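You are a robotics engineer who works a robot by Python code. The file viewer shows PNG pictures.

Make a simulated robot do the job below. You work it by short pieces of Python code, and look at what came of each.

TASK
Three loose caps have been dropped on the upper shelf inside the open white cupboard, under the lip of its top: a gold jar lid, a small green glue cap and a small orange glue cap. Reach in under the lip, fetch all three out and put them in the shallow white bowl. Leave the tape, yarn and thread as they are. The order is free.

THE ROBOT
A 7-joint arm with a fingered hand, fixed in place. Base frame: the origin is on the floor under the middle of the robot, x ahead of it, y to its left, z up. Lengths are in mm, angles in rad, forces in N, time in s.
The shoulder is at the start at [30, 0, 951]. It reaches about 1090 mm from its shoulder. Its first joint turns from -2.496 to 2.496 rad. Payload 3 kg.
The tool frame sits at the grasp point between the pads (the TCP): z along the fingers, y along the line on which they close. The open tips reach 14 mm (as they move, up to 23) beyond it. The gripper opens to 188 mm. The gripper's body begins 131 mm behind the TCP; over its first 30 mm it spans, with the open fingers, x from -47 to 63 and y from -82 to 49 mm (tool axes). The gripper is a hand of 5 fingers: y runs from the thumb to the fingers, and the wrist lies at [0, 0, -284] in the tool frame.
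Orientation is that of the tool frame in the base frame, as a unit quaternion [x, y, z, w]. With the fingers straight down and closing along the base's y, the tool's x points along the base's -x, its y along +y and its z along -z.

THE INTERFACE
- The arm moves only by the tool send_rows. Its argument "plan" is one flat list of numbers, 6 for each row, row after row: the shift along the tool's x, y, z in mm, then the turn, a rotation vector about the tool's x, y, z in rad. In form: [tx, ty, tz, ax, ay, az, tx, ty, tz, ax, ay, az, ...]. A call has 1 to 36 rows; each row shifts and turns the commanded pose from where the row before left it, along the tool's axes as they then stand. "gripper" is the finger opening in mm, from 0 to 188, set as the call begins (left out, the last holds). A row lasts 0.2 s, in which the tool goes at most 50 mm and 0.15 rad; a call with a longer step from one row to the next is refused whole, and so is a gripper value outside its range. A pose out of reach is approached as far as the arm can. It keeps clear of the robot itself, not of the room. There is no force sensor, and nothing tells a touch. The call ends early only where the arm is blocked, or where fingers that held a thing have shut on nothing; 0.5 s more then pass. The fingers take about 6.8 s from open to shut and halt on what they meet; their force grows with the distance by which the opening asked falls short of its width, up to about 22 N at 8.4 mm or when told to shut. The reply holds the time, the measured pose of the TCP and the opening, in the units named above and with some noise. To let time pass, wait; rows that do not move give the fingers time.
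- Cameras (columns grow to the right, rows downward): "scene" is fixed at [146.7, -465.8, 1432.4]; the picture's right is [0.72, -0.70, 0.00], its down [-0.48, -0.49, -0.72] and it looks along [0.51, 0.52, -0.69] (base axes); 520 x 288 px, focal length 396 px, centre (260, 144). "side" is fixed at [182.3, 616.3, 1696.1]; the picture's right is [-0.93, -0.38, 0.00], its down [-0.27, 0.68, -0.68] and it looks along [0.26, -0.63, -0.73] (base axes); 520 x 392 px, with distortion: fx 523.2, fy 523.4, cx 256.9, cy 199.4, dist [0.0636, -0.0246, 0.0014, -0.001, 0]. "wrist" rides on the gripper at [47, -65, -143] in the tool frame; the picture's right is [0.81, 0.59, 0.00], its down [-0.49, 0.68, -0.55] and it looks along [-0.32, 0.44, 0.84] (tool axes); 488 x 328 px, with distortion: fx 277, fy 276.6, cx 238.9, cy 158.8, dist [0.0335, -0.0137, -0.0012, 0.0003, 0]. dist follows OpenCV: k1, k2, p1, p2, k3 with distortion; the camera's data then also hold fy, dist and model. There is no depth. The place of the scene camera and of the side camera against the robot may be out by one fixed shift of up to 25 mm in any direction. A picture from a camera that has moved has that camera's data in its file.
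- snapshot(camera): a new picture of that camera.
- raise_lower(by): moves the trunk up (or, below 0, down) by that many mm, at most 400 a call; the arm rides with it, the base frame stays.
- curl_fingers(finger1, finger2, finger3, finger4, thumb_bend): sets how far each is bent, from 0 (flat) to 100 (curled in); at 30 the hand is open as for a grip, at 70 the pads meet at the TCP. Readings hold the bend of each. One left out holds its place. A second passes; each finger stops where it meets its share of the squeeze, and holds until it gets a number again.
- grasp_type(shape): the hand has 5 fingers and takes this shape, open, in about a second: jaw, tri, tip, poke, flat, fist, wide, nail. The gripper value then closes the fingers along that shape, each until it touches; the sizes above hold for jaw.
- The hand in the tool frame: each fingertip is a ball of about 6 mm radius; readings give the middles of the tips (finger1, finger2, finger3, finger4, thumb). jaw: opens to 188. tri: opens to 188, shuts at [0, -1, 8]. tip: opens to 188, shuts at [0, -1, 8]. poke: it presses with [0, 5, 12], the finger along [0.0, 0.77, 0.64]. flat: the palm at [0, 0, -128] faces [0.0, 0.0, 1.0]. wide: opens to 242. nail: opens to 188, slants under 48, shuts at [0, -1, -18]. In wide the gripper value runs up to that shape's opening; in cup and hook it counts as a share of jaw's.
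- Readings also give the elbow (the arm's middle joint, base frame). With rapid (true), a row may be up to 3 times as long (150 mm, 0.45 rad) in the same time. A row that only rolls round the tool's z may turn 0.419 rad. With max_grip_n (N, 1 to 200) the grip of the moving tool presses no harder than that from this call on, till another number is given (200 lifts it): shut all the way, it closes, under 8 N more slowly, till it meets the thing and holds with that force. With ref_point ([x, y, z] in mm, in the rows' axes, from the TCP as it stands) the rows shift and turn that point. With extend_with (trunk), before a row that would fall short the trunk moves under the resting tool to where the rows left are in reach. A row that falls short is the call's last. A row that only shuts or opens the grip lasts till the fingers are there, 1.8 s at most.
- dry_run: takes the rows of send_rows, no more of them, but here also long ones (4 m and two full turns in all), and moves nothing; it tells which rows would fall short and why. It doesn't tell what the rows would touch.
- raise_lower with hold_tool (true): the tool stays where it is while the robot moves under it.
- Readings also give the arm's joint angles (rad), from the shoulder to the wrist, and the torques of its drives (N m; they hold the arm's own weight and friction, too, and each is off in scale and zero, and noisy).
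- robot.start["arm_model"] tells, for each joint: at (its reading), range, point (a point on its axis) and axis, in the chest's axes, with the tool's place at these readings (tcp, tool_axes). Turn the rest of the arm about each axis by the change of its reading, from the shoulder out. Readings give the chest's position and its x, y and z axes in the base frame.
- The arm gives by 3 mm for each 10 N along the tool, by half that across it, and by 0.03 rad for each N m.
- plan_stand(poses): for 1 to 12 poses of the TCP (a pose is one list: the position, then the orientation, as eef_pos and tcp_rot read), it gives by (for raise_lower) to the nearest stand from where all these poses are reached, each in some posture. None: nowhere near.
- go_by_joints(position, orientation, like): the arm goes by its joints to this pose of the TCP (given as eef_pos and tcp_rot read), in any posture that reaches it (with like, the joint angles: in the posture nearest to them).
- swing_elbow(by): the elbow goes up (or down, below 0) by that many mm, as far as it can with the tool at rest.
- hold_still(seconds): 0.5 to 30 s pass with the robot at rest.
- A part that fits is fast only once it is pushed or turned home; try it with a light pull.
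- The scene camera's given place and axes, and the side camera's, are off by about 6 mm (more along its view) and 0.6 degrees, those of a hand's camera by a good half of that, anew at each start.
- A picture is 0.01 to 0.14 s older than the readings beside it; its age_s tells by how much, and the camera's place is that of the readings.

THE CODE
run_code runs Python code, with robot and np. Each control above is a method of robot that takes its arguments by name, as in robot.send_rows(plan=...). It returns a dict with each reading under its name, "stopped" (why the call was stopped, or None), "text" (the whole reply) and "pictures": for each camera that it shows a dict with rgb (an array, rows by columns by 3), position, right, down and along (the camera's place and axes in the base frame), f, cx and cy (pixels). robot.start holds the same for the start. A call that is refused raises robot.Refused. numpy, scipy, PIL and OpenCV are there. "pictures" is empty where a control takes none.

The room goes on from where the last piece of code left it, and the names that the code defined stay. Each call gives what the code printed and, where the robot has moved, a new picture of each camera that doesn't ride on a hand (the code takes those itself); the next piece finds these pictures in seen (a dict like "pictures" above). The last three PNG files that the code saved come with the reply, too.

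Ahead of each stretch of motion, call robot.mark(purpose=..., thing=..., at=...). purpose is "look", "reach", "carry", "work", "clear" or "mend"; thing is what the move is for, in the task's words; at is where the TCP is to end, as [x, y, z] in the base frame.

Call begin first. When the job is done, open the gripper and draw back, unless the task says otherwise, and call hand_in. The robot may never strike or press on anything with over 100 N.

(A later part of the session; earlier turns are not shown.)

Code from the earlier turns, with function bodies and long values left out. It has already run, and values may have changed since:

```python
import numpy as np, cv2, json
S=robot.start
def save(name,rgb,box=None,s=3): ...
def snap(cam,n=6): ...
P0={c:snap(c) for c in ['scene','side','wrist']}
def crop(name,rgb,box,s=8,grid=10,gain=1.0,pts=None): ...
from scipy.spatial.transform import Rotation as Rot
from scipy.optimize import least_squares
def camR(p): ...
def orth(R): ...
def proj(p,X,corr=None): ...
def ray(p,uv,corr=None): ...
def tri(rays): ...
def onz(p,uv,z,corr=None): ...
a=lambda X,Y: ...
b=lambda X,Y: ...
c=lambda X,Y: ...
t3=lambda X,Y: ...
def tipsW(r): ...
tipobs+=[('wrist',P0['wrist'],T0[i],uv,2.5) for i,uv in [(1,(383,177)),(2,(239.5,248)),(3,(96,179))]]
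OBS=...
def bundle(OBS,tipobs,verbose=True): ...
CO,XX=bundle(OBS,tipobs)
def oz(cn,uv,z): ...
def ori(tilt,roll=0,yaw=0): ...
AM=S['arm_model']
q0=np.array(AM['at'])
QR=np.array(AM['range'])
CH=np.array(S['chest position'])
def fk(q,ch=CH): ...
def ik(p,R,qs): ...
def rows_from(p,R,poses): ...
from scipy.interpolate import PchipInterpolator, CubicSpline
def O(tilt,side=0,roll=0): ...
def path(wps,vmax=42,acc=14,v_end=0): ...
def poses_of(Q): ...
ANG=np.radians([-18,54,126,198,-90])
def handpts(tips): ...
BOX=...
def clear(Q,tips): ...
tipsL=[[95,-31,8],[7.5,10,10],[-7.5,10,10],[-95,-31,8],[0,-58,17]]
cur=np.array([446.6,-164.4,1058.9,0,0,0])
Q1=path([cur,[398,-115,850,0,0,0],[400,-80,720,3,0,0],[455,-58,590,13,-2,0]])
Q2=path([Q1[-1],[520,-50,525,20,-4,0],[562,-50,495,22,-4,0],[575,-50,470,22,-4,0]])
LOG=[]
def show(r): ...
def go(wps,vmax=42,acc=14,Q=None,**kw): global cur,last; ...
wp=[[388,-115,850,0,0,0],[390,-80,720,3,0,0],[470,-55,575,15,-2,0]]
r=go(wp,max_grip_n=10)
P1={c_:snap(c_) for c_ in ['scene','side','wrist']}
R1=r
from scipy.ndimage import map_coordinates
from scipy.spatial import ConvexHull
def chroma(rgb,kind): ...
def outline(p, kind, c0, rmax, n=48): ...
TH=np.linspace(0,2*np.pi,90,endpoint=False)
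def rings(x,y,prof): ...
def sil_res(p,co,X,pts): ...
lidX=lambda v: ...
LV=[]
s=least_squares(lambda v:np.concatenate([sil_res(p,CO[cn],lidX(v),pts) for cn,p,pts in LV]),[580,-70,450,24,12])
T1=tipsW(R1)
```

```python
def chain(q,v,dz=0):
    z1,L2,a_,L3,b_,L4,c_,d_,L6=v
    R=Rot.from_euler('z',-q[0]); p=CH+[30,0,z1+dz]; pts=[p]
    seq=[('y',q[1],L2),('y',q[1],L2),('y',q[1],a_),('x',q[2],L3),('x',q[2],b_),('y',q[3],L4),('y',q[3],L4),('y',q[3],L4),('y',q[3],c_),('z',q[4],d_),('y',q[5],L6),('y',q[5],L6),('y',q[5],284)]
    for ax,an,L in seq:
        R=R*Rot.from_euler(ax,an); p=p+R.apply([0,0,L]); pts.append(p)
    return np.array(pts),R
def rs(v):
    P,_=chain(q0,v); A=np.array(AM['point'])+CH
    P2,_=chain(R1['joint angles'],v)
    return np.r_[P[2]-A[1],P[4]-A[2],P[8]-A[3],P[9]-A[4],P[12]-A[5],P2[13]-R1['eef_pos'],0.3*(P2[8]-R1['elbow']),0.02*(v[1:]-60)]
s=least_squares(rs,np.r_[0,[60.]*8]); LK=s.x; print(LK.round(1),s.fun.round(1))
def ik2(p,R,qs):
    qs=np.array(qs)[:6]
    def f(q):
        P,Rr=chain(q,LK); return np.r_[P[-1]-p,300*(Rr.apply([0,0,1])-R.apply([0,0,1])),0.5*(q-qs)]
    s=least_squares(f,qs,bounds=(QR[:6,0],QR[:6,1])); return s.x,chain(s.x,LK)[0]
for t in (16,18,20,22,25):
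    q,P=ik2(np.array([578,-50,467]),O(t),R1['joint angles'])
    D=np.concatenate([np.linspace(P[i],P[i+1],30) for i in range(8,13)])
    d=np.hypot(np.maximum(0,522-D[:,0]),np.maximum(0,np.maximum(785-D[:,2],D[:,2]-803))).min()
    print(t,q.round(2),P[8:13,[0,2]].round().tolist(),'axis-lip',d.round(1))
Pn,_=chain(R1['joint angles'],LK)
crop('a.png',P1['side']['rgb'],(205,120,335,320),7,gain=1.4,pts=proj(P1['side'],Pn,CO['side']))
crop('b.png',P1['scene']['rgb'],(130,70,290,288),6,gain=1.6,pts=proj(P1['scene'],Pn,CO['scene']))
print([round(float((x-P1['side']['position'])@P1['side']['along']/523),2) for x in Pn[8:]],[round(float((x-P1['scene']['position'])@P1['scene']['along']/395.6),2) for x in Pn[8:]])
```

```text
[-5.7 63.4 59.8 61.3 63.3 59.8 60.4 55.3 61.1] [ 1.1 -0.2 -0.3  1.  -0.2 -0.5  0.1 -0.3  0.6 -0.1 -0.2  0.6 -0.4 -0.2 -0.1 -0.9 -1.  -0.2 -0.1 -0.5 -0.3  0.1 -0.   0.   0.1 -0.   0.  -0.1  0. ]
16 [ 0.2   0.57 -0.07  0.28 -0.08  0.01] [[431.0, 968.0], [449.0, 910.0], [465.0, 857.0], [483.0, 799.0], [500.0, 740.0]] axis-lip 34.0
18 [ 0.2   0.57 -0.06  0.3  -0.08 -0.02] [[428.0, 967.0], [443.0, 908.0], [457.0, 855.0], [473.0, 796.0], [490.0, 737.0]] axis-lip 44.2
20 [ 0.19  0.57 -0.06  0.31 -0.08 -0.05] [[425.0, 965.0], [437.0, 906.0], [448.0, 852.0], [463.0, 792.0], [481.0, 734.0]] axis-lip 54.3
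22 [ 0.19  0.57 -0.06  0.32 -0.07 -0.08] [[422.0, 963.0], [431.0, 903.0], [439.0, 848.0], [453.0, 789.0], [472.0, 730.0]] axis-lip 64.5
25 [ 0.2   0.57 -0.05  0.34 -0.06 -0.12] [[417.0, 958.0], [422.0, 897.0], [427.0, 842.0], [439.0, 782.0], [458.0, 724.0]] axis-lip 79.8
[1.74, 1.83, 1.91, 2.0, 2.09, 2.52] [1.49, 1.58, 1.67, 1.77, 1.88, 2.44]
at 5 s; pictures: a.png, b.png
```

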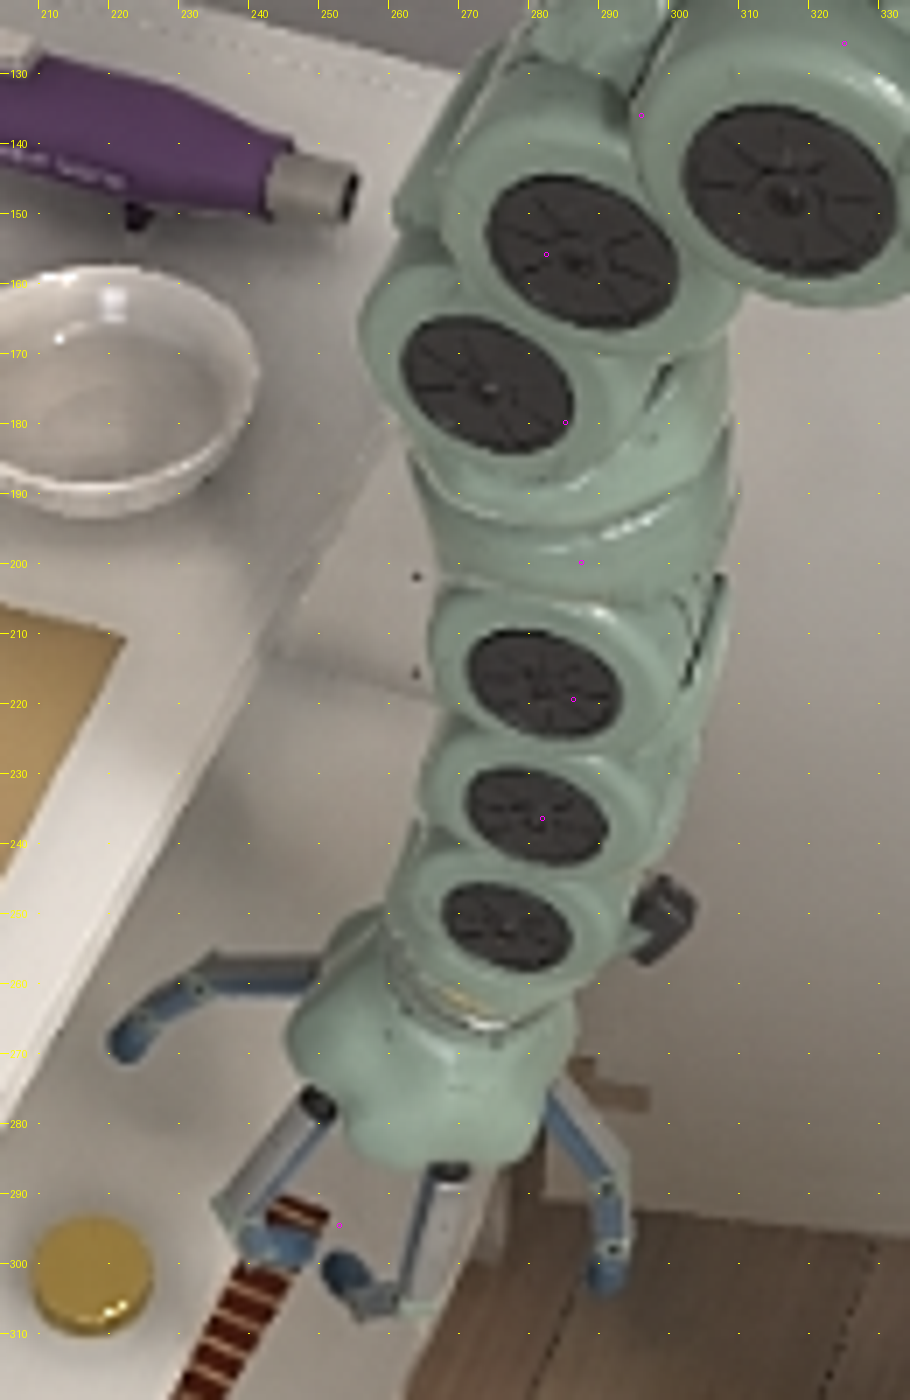

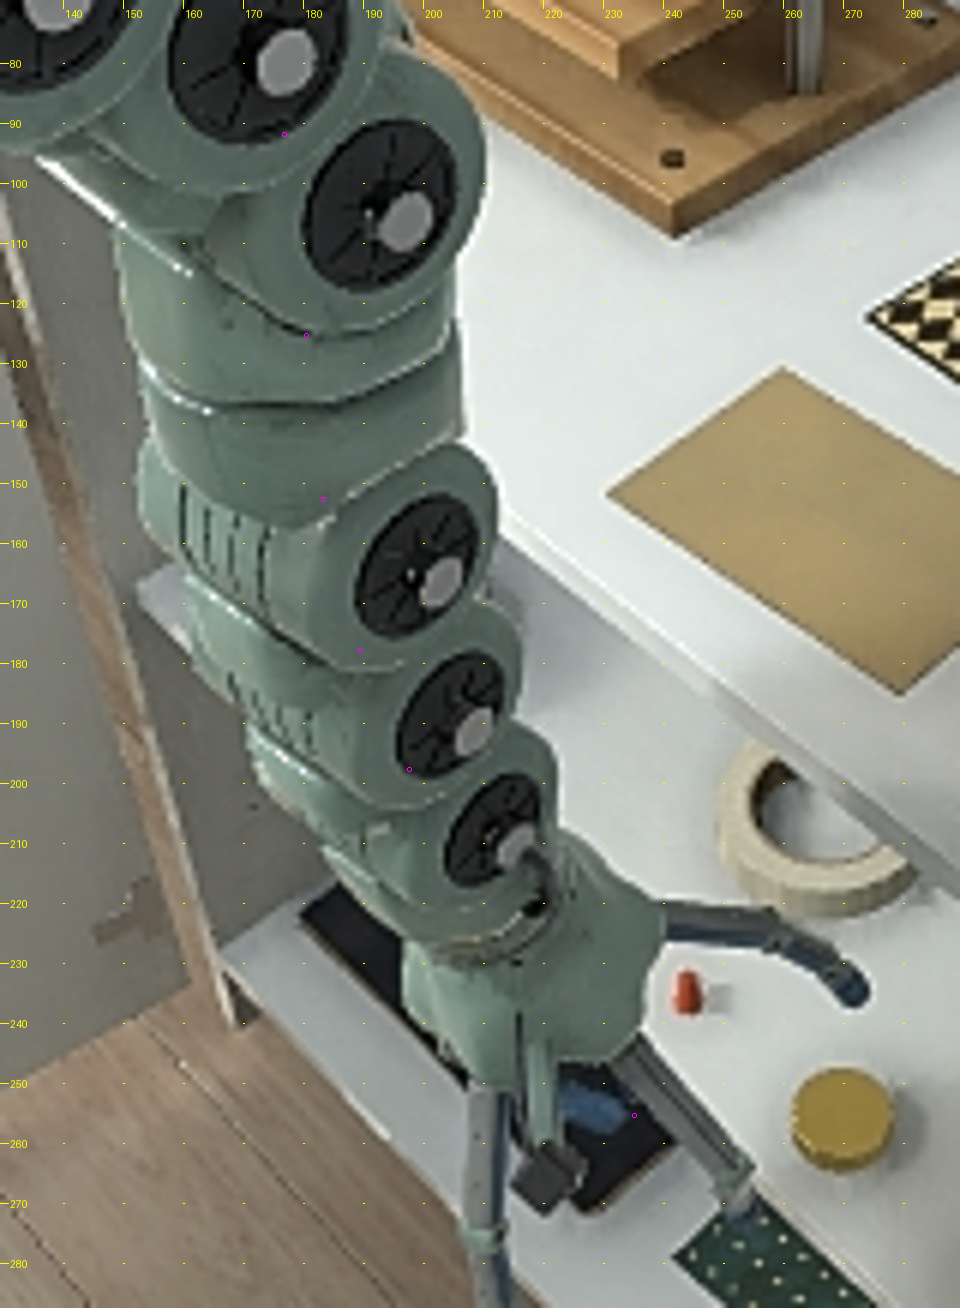

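```python
def armclear(Q,qs):
    out=[]
    for p,R in poses_of(Q):
        qs,P=ik2(p,R,qs); D=np.concatenate([np.linspace(P[i],P[i+1],15) for i in range(6,12)]+[np.linspace(P[12],P[12]+(P[13]-P[12])*.5,15)])
        out.append(round(float(np.hypot(np.maximum(0,522-D[:,0]),np.maximum(0,np.maximum(785-D[:,2],D[:,2]-803))).min())))
    return out
wp=[[545,-49,520,20,1,0],[572,-46,494,22,2,0]]
Q=path([cur]+wp,vmax=32,acc=12); print(clear(Q,last['fingertips']),armclear(Q,last['joint angles']))
r=go(None,Q=Q); R2=r
P2={c_:snap(c_) for c_ in ['scene','side','wrist']}
save('a.png',np.clip(P2['wrist']['rgb']*1.3,0,255))
crop('b.png',P2['side']['rgb'],(175,150,315,370),5,gain=1.3)
```

```text
{'top': (17.0, 6), 'shelf': (28.0, 6), 'tape': (65.3, 6), 'thread': (31.0, 5), 'gun': (202.9, 6), 'glue': (269.7, 4)} [99, 90, 79, 71, 66, 63, 62]
stopped None
time 6.9
eef_pos [569.4, -48.1, 494.4]
tcp_rot [0.003, 0.982, 0.016, 0.191]
width 84.6
bend [30.0, 67.0, 67.0, 30.0, 48.0]
fingertips [[94.7, -30.3, 8.4], [7.8, 10.9, 8.1], [-8.3, 11.1, 7.8], [-94.3, -31.0, 8.0], [-0.5, -60.1, 8.0]]
joint angles [0.237, 0.538, -0.08, 0.353, -0.204, -0.087, -1.438]
joint torques [-1.1, -15.04, 0.63, -1.22, -0.02, -0.48, 0.08]
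elbow [422.7, -58.8, 993.5]
chest position [-1.3, -0.3, 1036.8]
trunk travel left (down, up) [-60.0, 430.0]
rows 7 err [-2.6 -2.1  0.4] [-0.14 -0.01  0.01]
at 7 s; pictures: scene, side, a.png, b.png
```

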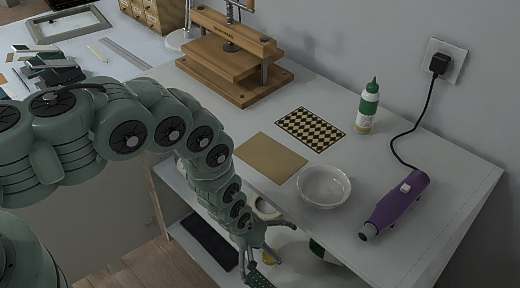

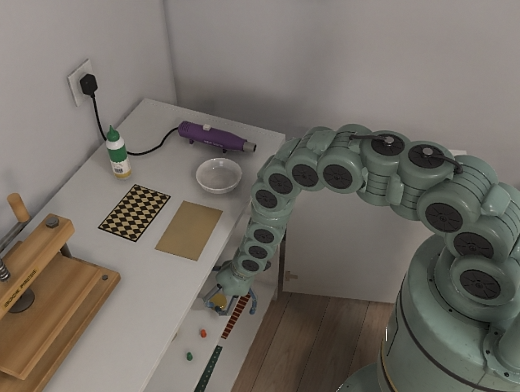

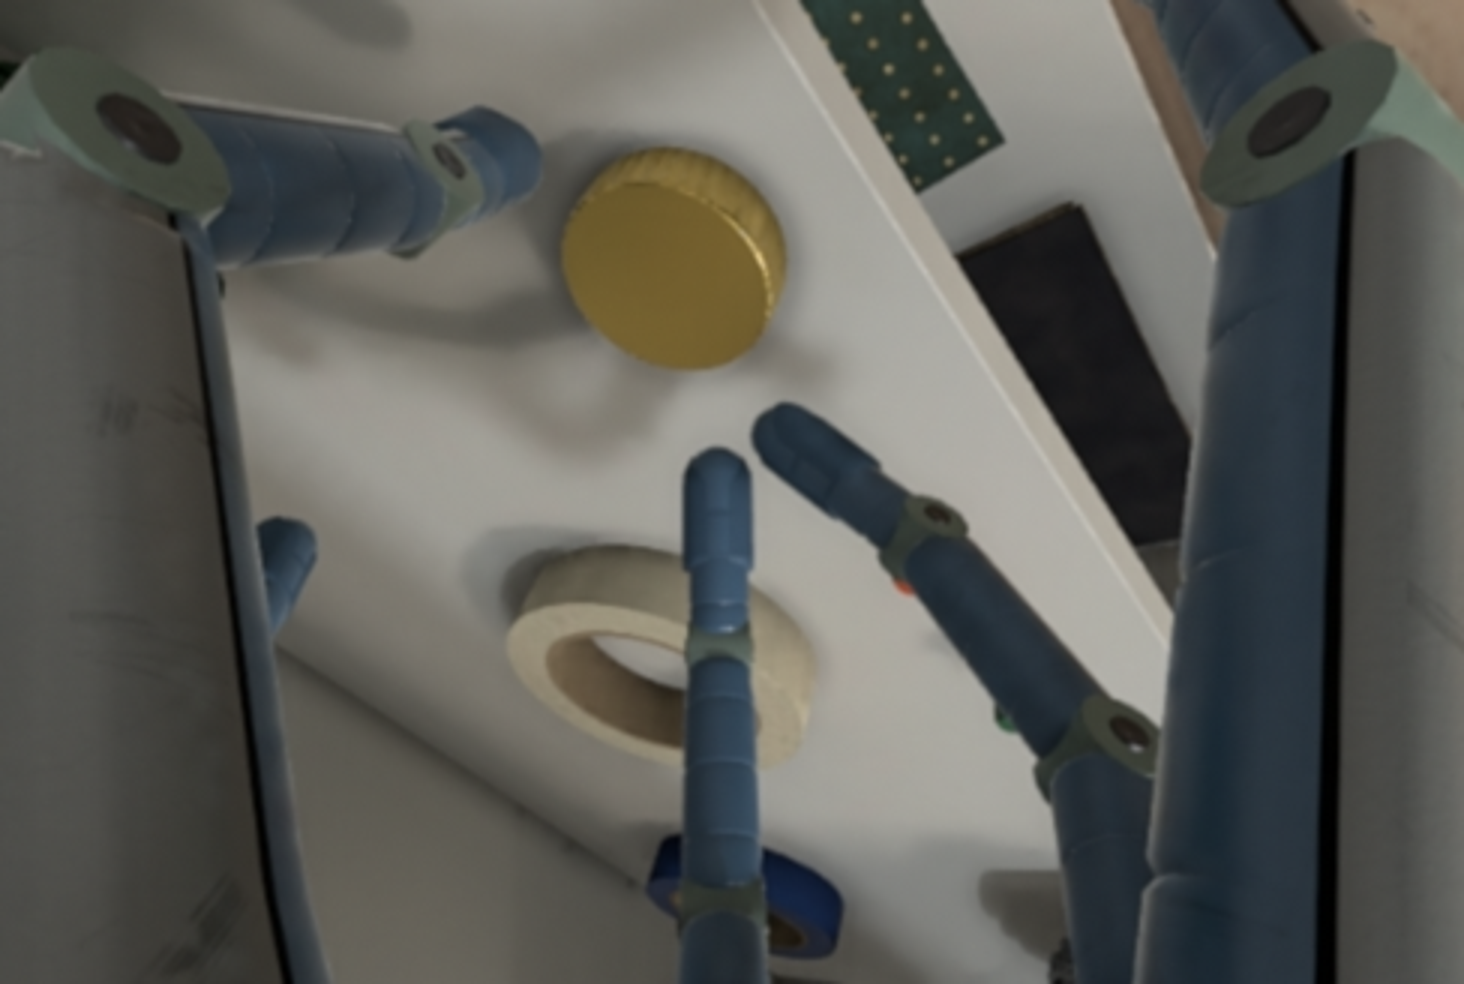

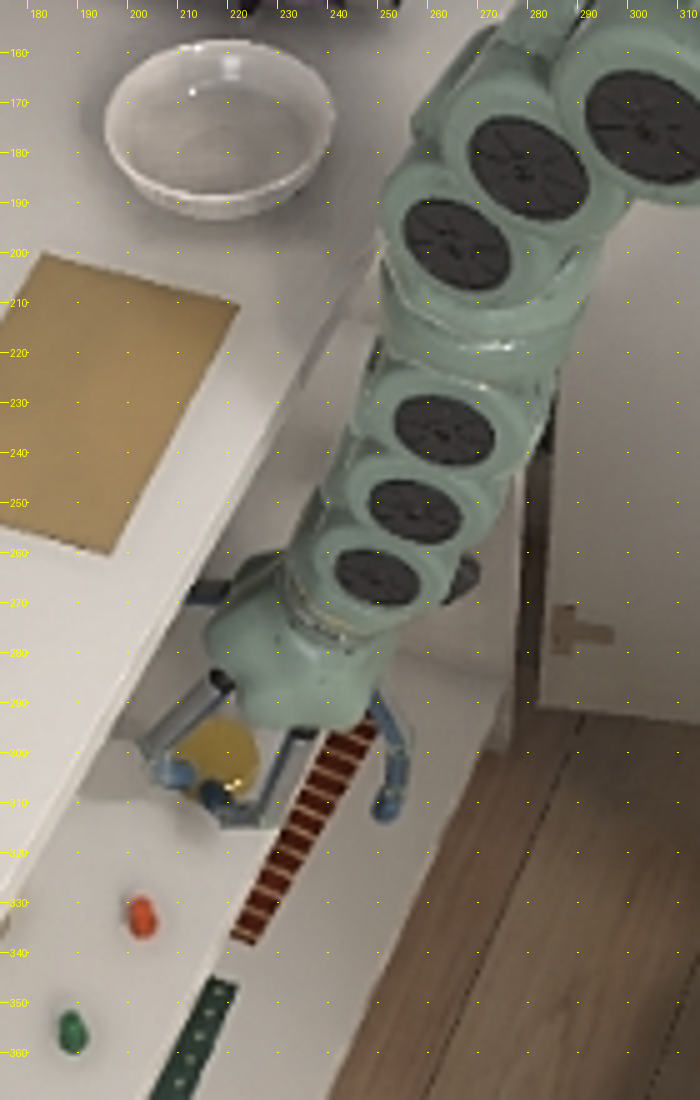

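```python
p=P2['wrist']; LV=LV[:4]+[('wrist',p,outline(p,'lid',(224,86),52,72))]
T2=tipsW(R2)
wt=[(1,(259.8,143.8)),(2,(238.6,158.3)),(4,(168.5,53.5))]
tipobs2=tipobs+[('wrist',P1['wrist'],T1[i],uv,1.5) for i,uv in wt]+[('wrist',P2['wrist'],T2[i],uv,1.5) for i,uv in wt]
OBS2=[o for o in OBS if o[0] not in('lid','topFL','shelfFL')]
OBS2+=[('green','wrist',P1['wrist'],(262.8,207.5),0.8),
 ('g1','wrist',P1['wrist'],(277.3,86.0),0.5),('g1','wrist',P2['wrist'],t3(1005,141),0.6),('g1','scene',P0['scene'],a(503,1326),0.5),
 ('g2','wrist',P1['wrist'],(221.7,8.8),0.5),('g2','side',P0['side'],(222.2,346.0),0.5)]
def bundle2(OBS,tipobs,SIL):
    names=sorted(set(o[0] for o in OBS)); cams=['scene','side','wrist']
    X0=np.array([tri([ray(o[2],o[3],CO[o[1]]) for o in OBS if o[0]==n])[0] for n in names]); n0=22+X0.size
    offs=np.r_[0,np.cumsum([len(s_[2]) for s_ in SIL])]+n0
    def unpack(v):
        co={}
        for i,cn in enumerate(cams):
            cc=v[6*i:6*i+6].copy()
            if cn!='wrist': cc[:3]+=orth(camR(P0[cn]))@v[18:21]
            co[cn]=cc
        return co,dict(zip(names,v[22:n0].reshape(-1,3)))
    def res(v):
        co,X=unpack(v); r=[]
        for k,cn,p,uv,s in OBS: r+=list((proj(p,X[k],co[cn])[0]-uv)/s)
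        for cn,p,T,uv,s in tipobs: r+=list((proj(p,T,co[cn])[0]-uv)/s)
        for i,cn in enumerate(cams):
            f=0.55 if cn=='wrist' else 1
            r+=list(v[6*i:6*i+3]/(np.array([3.5,3.5,6])*f))+list(v[6*i+3:6*i+6]/(0.007*f))
        r+=list(v[18:21]/12)+[(X[k][2]-v[21])/0.4 for k in names if k[0] in 'KC']
        for j,(fn,V,_) in enumerate(SIL):
            for cn,p,pts in V: r+=list(sil_res(p,co[cn],fn(v[offs[j]:offs[j+1]]),pts)/1.0)
        return np.array(r)
    s=least_squares(res,np.r_[np.zeros(21),803,X0.ravel(),np.concatenate([s_[2] for s_ in SIL])],x_scale='jac',max_nfev=15)
    co,X=unpack(s.x); sd=np.sqrt(np.diag(np.linalg.pinv(s.jac.T@s.jac)))
    print('cost',round(s.cost,1),len(s.fun),len(s.x),'top',s.x[21].round(1)); print('wrist',co['wrist'].round(4))
    for n in names:
        if n[0] not in 'KC': print(n,X[n].round(1))
    out=[s.x[offs[j]:offs[j+1]] for j in range(len(SIL))]
    for j,o in enumerate(out): print('sil',o.round(2),sd[offs[j]:offs[j+1]].round(2))
    return co,X,out
CO,XX,(LID,)=bundle2(OBS2,tipobs2,[(lidX,LV,[581,-69,450,24.4,13])])
print(T2.round(1))
crop('a.png',P2['wrist']['rgb'],(140,25,290,175),8,gain=1.4,pts=np.r_[proj(P2['wrist'],lidX(LID)[::3],CO['wrist']),proj(P2['wrist'],T2,CO['wrist'])])
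```

```text
cost 38.4 371 66 top 800.9
wrist [ 0.0982 -1.4239  3.2153 -0.0021 -0.0032 -0.0063]
bowl [ 610.5 -185.4  830.9]
g1 [597.7  84.8  94.1]
g2 [ 609.9 -114.2   91.7]
green [581.8 103.5 455.7]
orange [577.7  33.  454. ]
sil [584.   -67.46 444.71  24.15  16.02] [1.   0.56 1.41 0.24 0.81]
[[ 484.8  -77.   450.2]
 [ 565.2  -36.9  484.3]
 [ 580.   -36.9  490.6]
 [ 659.8  -80.   521.3]
 [ 572.9 -107.9  485.2]]
at 7 s; pictures: a.png
```

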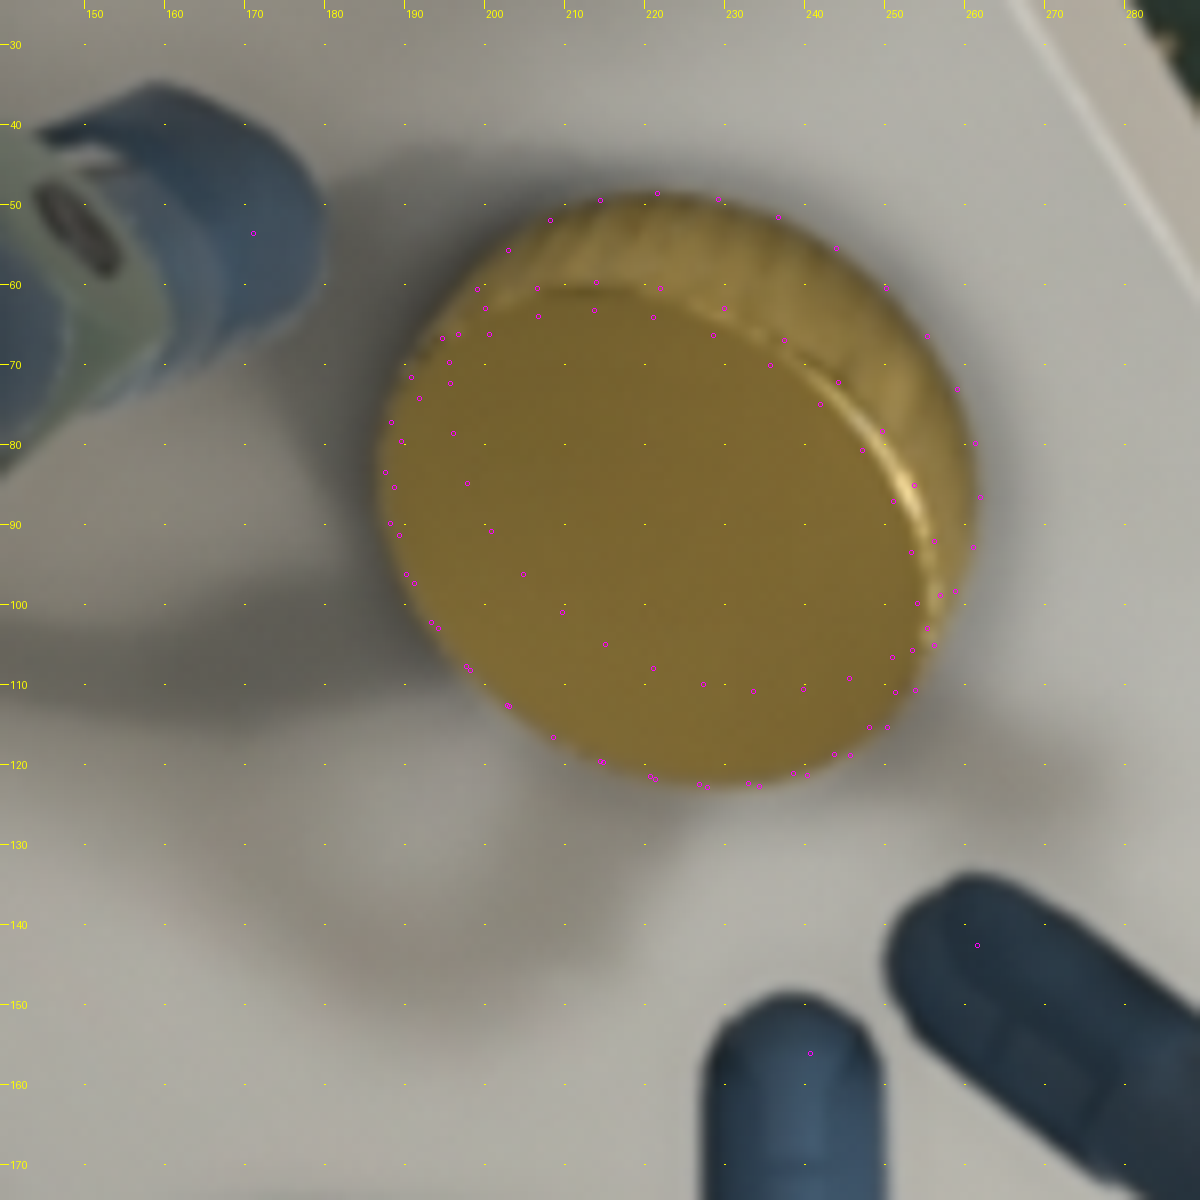

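```python
Rct=O(0).inv().as_matrix()@orth(camR(P0['wrist'])).T; pct=O(0).inv().apply(P0['wrist']['position']-np.array([446.55,-164.4,1058.9]))
def tcp_from(p):
    R=Rot.from_matrix(orth(camR(p)).T@Rct.T); return p['position']-R.apply(pct),R
print(pct)
for P,R_,Oo in [(P1,R1,O(15,-2)),(P2,R2,O(22,2))]:
    p_,Rr=tcp_from(P['wrist']); print(p_.round(1),R_['eef_pos'],np.degrees((Rr*Oo.inv()).as_rotvec()).round(2))
for i in range(3):
    r=robot.snapshot(camera='wrist'); print(r['pictures']['wrist']['position'],r['text'])
def tipsP(p,r):
    p_,Rr=tcp_from(p); return p_+Rr.apply(np.array(r['fingertips']))
T1=tipsP(P1['wrist'],R1);T2=tipsP(P2['wrist'],R2)
tipobs2=tipobs+[('wrist',P2['wrist'],T2[i],uv,1.0) for i,uv in wt]
CO,XX,(LID,)=bundle2(OBS2,tipobs2,[(lidX,LV,LID)])
print(T2.round(1),proj(P2['wrist'],T2,CO['wrist']).round(1))
```

```text
[  47.05  -65.3  -143.1 ]
[469.2 -57.1 576.6] [471.0, -56.6, 577.3] [-0.06  0.15  0.33]
[569.7 -49.6 495.9] [569.4, -48.1, 494.4] [-0.19  0.12  0.04]
[ 472.7 -118.6  609. ] taken
[ 472.7 -118.6  609. ] taken
[ 472.7 -118.6  609. ] taken
cost 28.0 365 66 top 800.7
wrist [-0.0804 -2.0091  2.7281 -0.0022 -0.0034 -0.006 ]
bowl [ 610.3 -185.9  830.8]
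g1 [597.5  84.3  93.3]
g2 [ 609.3 -115.    92.4]
green [581.4 102.8 455.7]
orange [577.4  32.2 454. ]
sil [583.65 -68.18 444.7   24.15  16.  ] [0.99 0.55 1.4  0.24 0.8 ]
[[ 484.9  -78.6  451.8]
 [ 565.4  -38.4  485.8]
 [ 580.3  -38.4  492.1]
 [ 660.2  -81.4  522.6]
 [ 573.1 -109.5  486.7]] [[371.1 -23.4]
 [259.6 143.7]
 [238.7 157.3]
 [ 95.9 179. ]
 [168.   54.4]]
at 7 s; pictures: none, as the robot has not moved
```

```python
tgt=cur+[10.7,3.7,-33.5,0,0,0]
robot.mark(purpose='reach',thing='gold jar lid',at=[float(x) for x in tgt[:3]])
r=go([cur+[9,3.3,-15,0,0,0],tgt],vmax=12,acc=6); R3=r
P3={'wrist':snap('wrist')}
print(tcp_from(P3['wrist'])[0].round(1)); print(tipsP(P3['wrist'],r).round(1))
crop('a.png',P3['wrist']['rgb'],(140,25,290,175),8,gain=1.4,pts=proj(P3['wrist'],lidX(LID)[::3],CO['wrist']))
```

```text
stopped None
time 8.1
eef_pos [582.3, -43.0, 465.1]
tcp_rot [0.002, 0.981, 0.014, 0.192]
width 84.5
bend [30.0, 68.0, 67.0, 30.0, 48.0]
fingertips [[94.7, -30.3, 8.4], [7.3, 8.8, 6.3], [-8.3, 11.1, 7.8], [-94.3, -31.0, 8.0], [-0.5, -60.1, 8.0]]
joint angles [0.211, 0.579, -0.063, 0.302, -0.201, -0.065, -1.45]
joint torques [0.53, -1.63, 0.98, 2.99, 0.0, 1.41, 0.09]
elbow [421.2, -54.3, 959.7]
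chest position [-1.4, -0.4, 1036.2]
trunk travel left (down, up) [-60.0, 430.0]
rows 5 err [-0.4 -0.7  4.6] [-0.38 -0.15  0.08]
[583.  -43.7 464.3]
[[ 498.4  -72.8  420.1]
 [ 578.6  -34.6  456. ]
 [ 593.6  -32.4  460.5]
 [ 673.4  -75.4  491.5]
 [ 586.5 -103.5  455.4]]
at 8 s; pictures: scene, side, a.png
```

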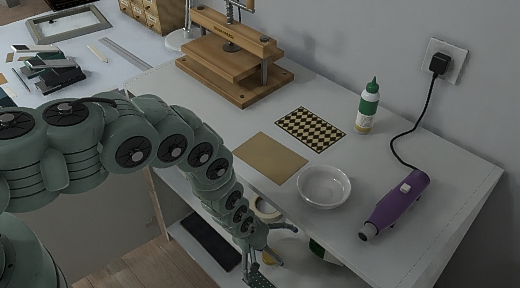

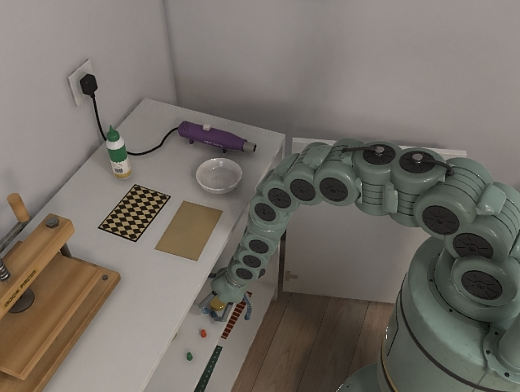

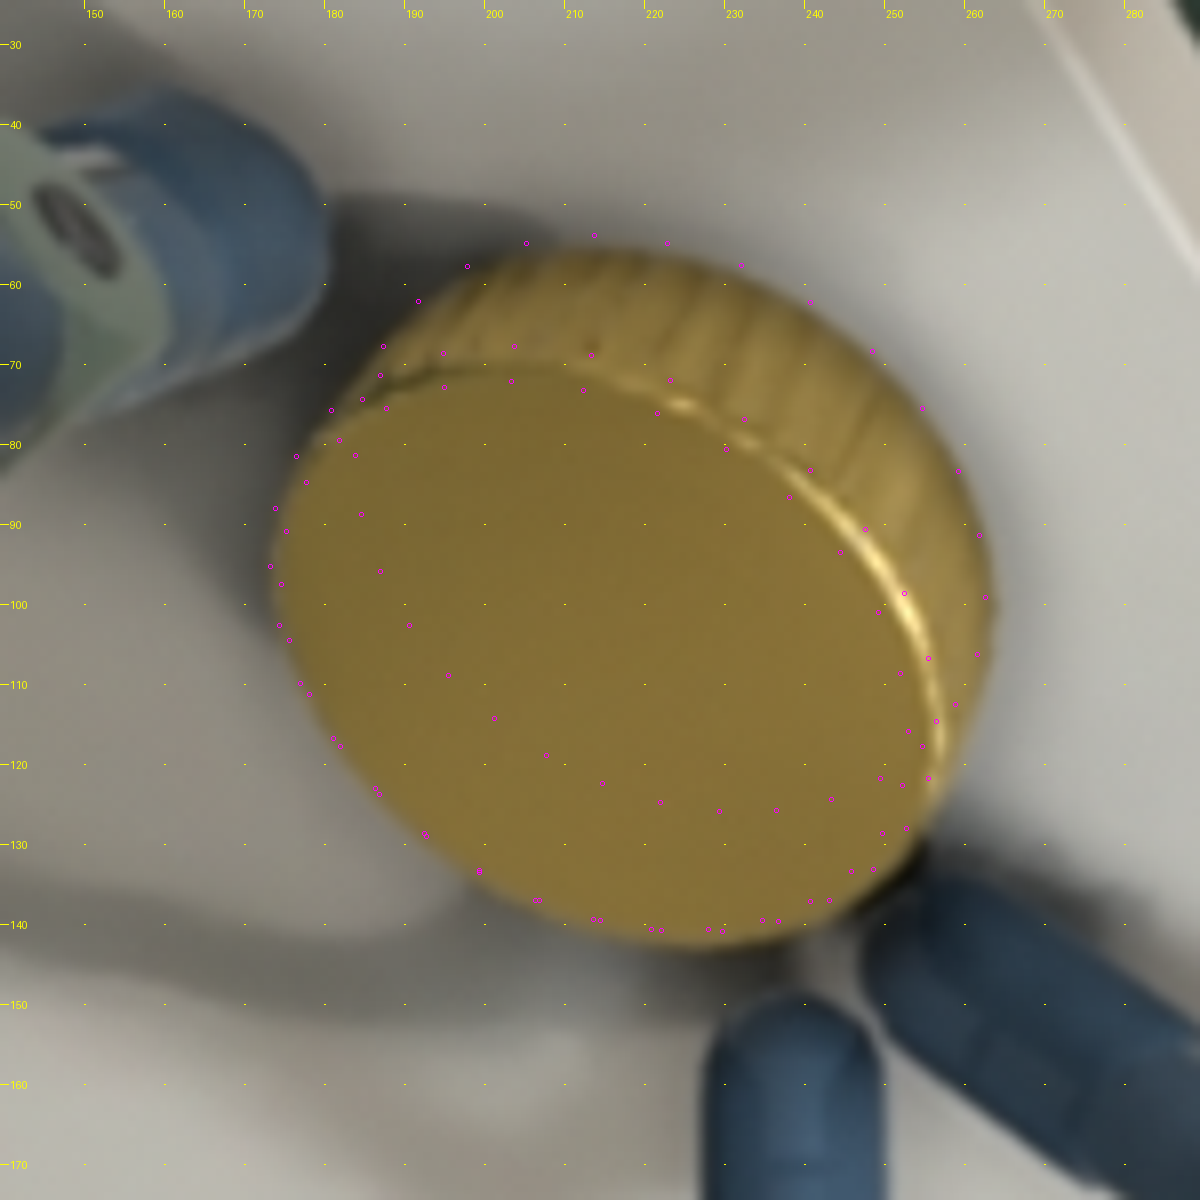

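```python
r=go(None,Q=np.array([cur+[0,0,4,0,0,0],cur+[-1.5,0,6.5,0,0,0]]))
r=robot.curl_fingers(finger2=70,finger3=70,thumb_bend=58); show(r); last=r
P4={'wrist':snap('wrist')}
print(tcp_from(P4['wrist'])[0].round(1)); print(tipsP(P4['wrist'],r).round(1))
crop('a.png',P4['wrist']['rgb'],(140,25,290,175),6,gain=1.4)
```

```text
stopped None
time 9.0
eef_pos [580.4, -43.0, 466.3]
tcp_rot [0.004, 0.981, 0.014, 0.191]
width 84.8
bend [30.0, 67.0, 67.0, 30.0, 48.0]
fingertips [[94.7, -30.3, 8.4], [8.6, 10.3, 7.2], [-8.3, 11.1, 7.8], [-94.3, -31.0, 8.0], [-0.7, -61.1, 7.6]]
joint angles [0.215, 0.576, -0.065, 0.309, -0.202, -0.07, -1.449]
joint torques [-0.79, -11.91, 0.31, 0.51, -0.14, 0.19, 0.08]
elbow [423.1, -54.9, 963.1]
chest position [-0.3, -0.8, 1036.3]
trunk travel left (down, up) [-60.0, 430.0]
rows 2 err [-0.8 -0.7 -0.7] [-0.34 -0.03 -0.14]
stopped None
time 10.1
eef_pos [579.3, -43.2, 466.5]
tcp_rot [0.002, 0.982, 0.016, 0.19]
width 81.6
bend [30.0, 68.0, 69.0, 30.0, 53.0]
fingertips [[94.7, -30.3, 8.4], [7.2, 7.7, 8.5], [-5.0, 7.7, 8.6], [-94.3, -31.0, 8.0], [0.3, -47.7, 8.1]]
joint angles [0.222, 0.574, -0.068, 0.311, -0.206, -0.068, -1.445]
joint torques [0.01, -12.25, 0.67, -0.55, -0.07, -0.26, 0.13]
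elbow [416.8, -52.9, 960.1]
chest position [-0.4, -0.8, 1036.3]
trunk travel left (down, up) [-60.0, 430.0]
[578.9 -43.  467.7]
[[494.2 -72.1 423.6]
 [575.4 -35.  457.3]
 [586.7 -35.1 461.8]
 [669.4 -74.7 494.5]
 [581.7 -90.4 458.6]]
at 10 s; pictures: scene, side, a.png
```

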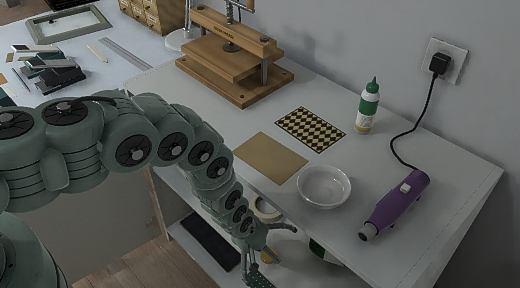

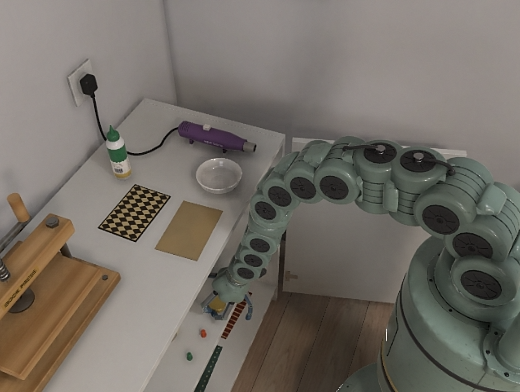

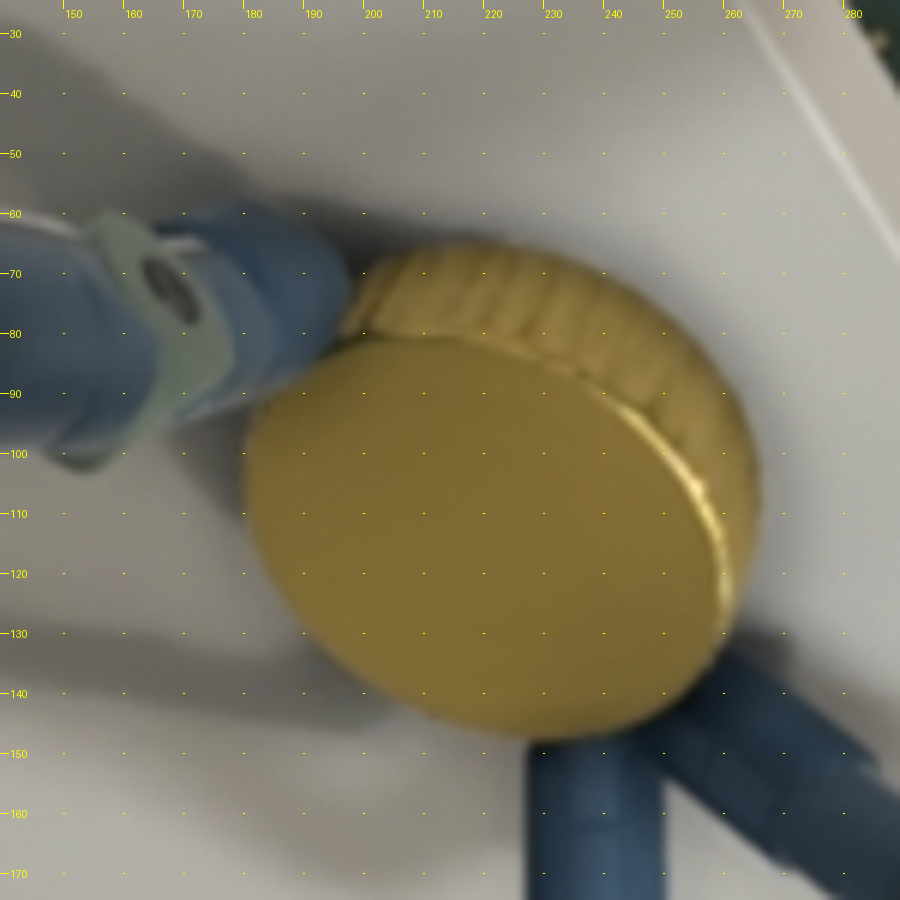

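```python
robot.mark(purpose='carry',thing='gold jar lid',at=[619,-165,832])
r=robot.curl_fingers(finger1=0); print(r['bend'],r['fingertips'])
r=go([cur+[-1,0,14,0,0,0],[562,-44,503,22,2,0]],vmax=20,acc=8)
P5={'wrist':snap('wrist',3)}
save('a.png',np.clip(P5['wrist']['rgb']*1.3,0,255),s=2)
wp=[[490,-55,590,17,1,0],[405,-85,720,8,0,0],[398,-120,820,8,0,0],[450,-150,900,14,1,0],[560,-165,905,21,2,0],[616,-165,868,22,2,0]]
Q=path([cur]+wp); print(len(Q),clear(Q,last['fingertips']),armclear(Q,last['joint angles']))
print(robot.dry_run(plan=rows_from(cur[:3],O(*cur[3:]),poses_of(Q)))['text'])
```

```text
[15.0, 68.0, 69.0, 30.0, 53.0] [[116.8, -38.0, -2.9], [7.2, 7.7, 8.5], [-5.0, 7.7, 8.6], [-94.3, -31.0, 8.0], [0.3, -47.7, 8.1]]
stopped None
time 12.6
eef_pos [562.2, -46.7, 503.9]
tcp_rot [0.003, 0.982, 0.018, 0.19]
width 121.3
bend [1.0, 68.0, 69.0, 30.0, 53.0]
fingertips [[134.2, -43.8, -16.3], [6.4, 9.3, 9.2], [-5.0, 7.7, 8.6], [-94.3, -31.0, 8.0], [0.3, -47.7, 8.1]]
joint angles [0.223, 0.525, -0.072, 0.37, -0.213, -0.099, -1.429]
joint torques [-1.04, -14.9, 0.55, -0.74, -0.05, -1.0, 0.04]
elbow [417.7, -53.4, 1001.8]
chest position [-0.3, -0.8, 1036.3]
trunk travel left (down, up) [-60.0, 430.0]
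rows 5 err [ 0.2 -2.7  0.9] [0.09 0.1  0.06]
20 {'top': (21.1, 8), 'shelf': (46.0, 0), 'tape': (88.4, 0), 'thread': (37.0, 0), 'gun': (49.2, 19), 'glue': (91.4, 19)} [71, 75, 81, 88, 96, 110, 126, 145, 166, 191, 218, 240, 256, 254, 245, 238, 232, 216, 203, 197]
every row is in reach
fingertips at the last pose, as now bent (base frame): [[486.0, -208.0, 831.0], [614.0, -156.0, 857.0], [624.0, -158.0, 861.0], [707.0, -197.0, 895.0], [619.0, -212.0, 858.0]]
at 13 s; pictures: scene, side, a.png
```

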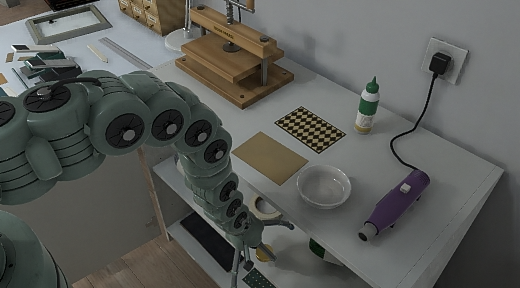

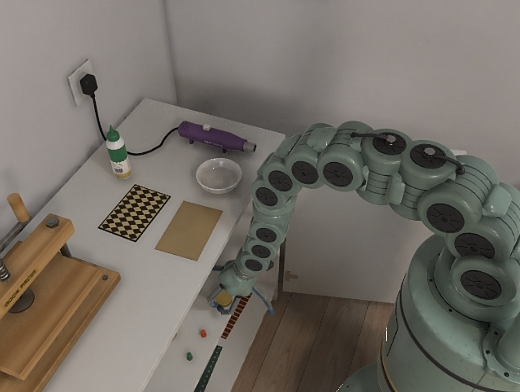

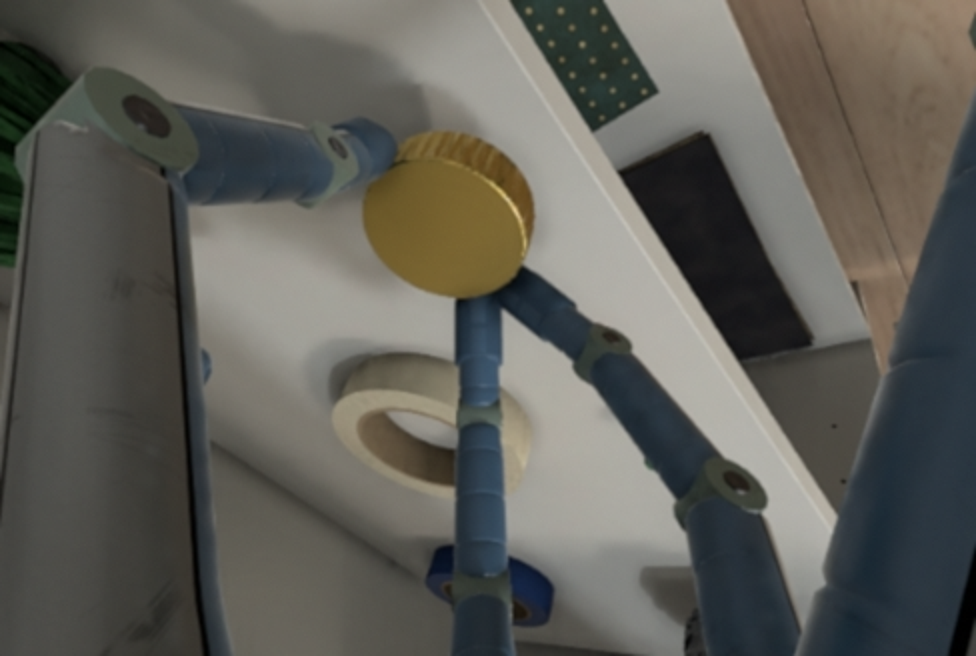

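```python
wp=[[488,-55,590,17,1,0],[398,-85,720,8,0,0],[392,-120,815,8,0,0],[450,-150,890,14,1,0],[560,-165,895,21,2,0],[616,-165,866,22,2,0]]
Q=path([cur]+wp); print(len(Q),clear(Q,last['fingertips']))
r=go(None,Q=Q); R6=r
P6={c_:snap(c_) for c_ in ['scene','side','wrist']}
CO1,XX1=bundle(OBS,tipobs,False)
print(tcp_from(P6['wrist'])[0].round(1))
B=rings(610,-185,[(54.5,833),(22,809)])[::3]
crop('a.png',P6['wrist']['rgb'],(100,0,350,220),5,gain=1.2,pts=proj(P6['wrist'],B,CO1['wrist']),grid=20)
crop('b.png',P6['side']['rgb'],(180,120,260,205),10,gain=1.2,pts=proj(P6['side'],B,CO1['side']))
crop('c.png',P6['scene']['rgb'],(275,130,370,220),10,gain=1.3,pts=proj(P6['scene'],B,CO1['scene']))
```

```text
19 {'top': (27.1, 8), 'shelf': (46.5, 0), 'tape': (89.0, 0), 'thread': (37.2, 0), 'gun': (48.5, 18), 'glue': (91.4, 18)}
stopped None
time 17.1
eef_pos [615.9, -165.2, 864.3]
tcp_rot [0.004, 0.981, 0.017, 0.192]
width 121.6
bend [1.0, 68.0, 69.0, 30.0, 53.0]
fingertips [[134.2, -43.8, -16.3], [6.4, 9.3, 9.2], [-5.0, 7.7, 8.6], [-94.3, -31.0, 8.0], [0.3, -47.7, 8.1]]
joint angles [0.005, 0.243, 0.347, 0.333, -0.428, 0.222, -1.854]
joint torques [-0.63, -13.73, -2.12, -5.47, 0.01, -0.09, 0.1]
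elbow [333.1, -149.9, 1277.9]
chest position [-0.9, 0.0, 1035.9]
trunk travel left (down, up) [-60.0, 430.0]
rows 19 err [-0.1 -0.2 -1.7] [ 0.   -0.15 -0.08]
[ 614.8 -165.7  864.5]
at 17 s; pictures: scene, side, a.png, b.png, c.png
```

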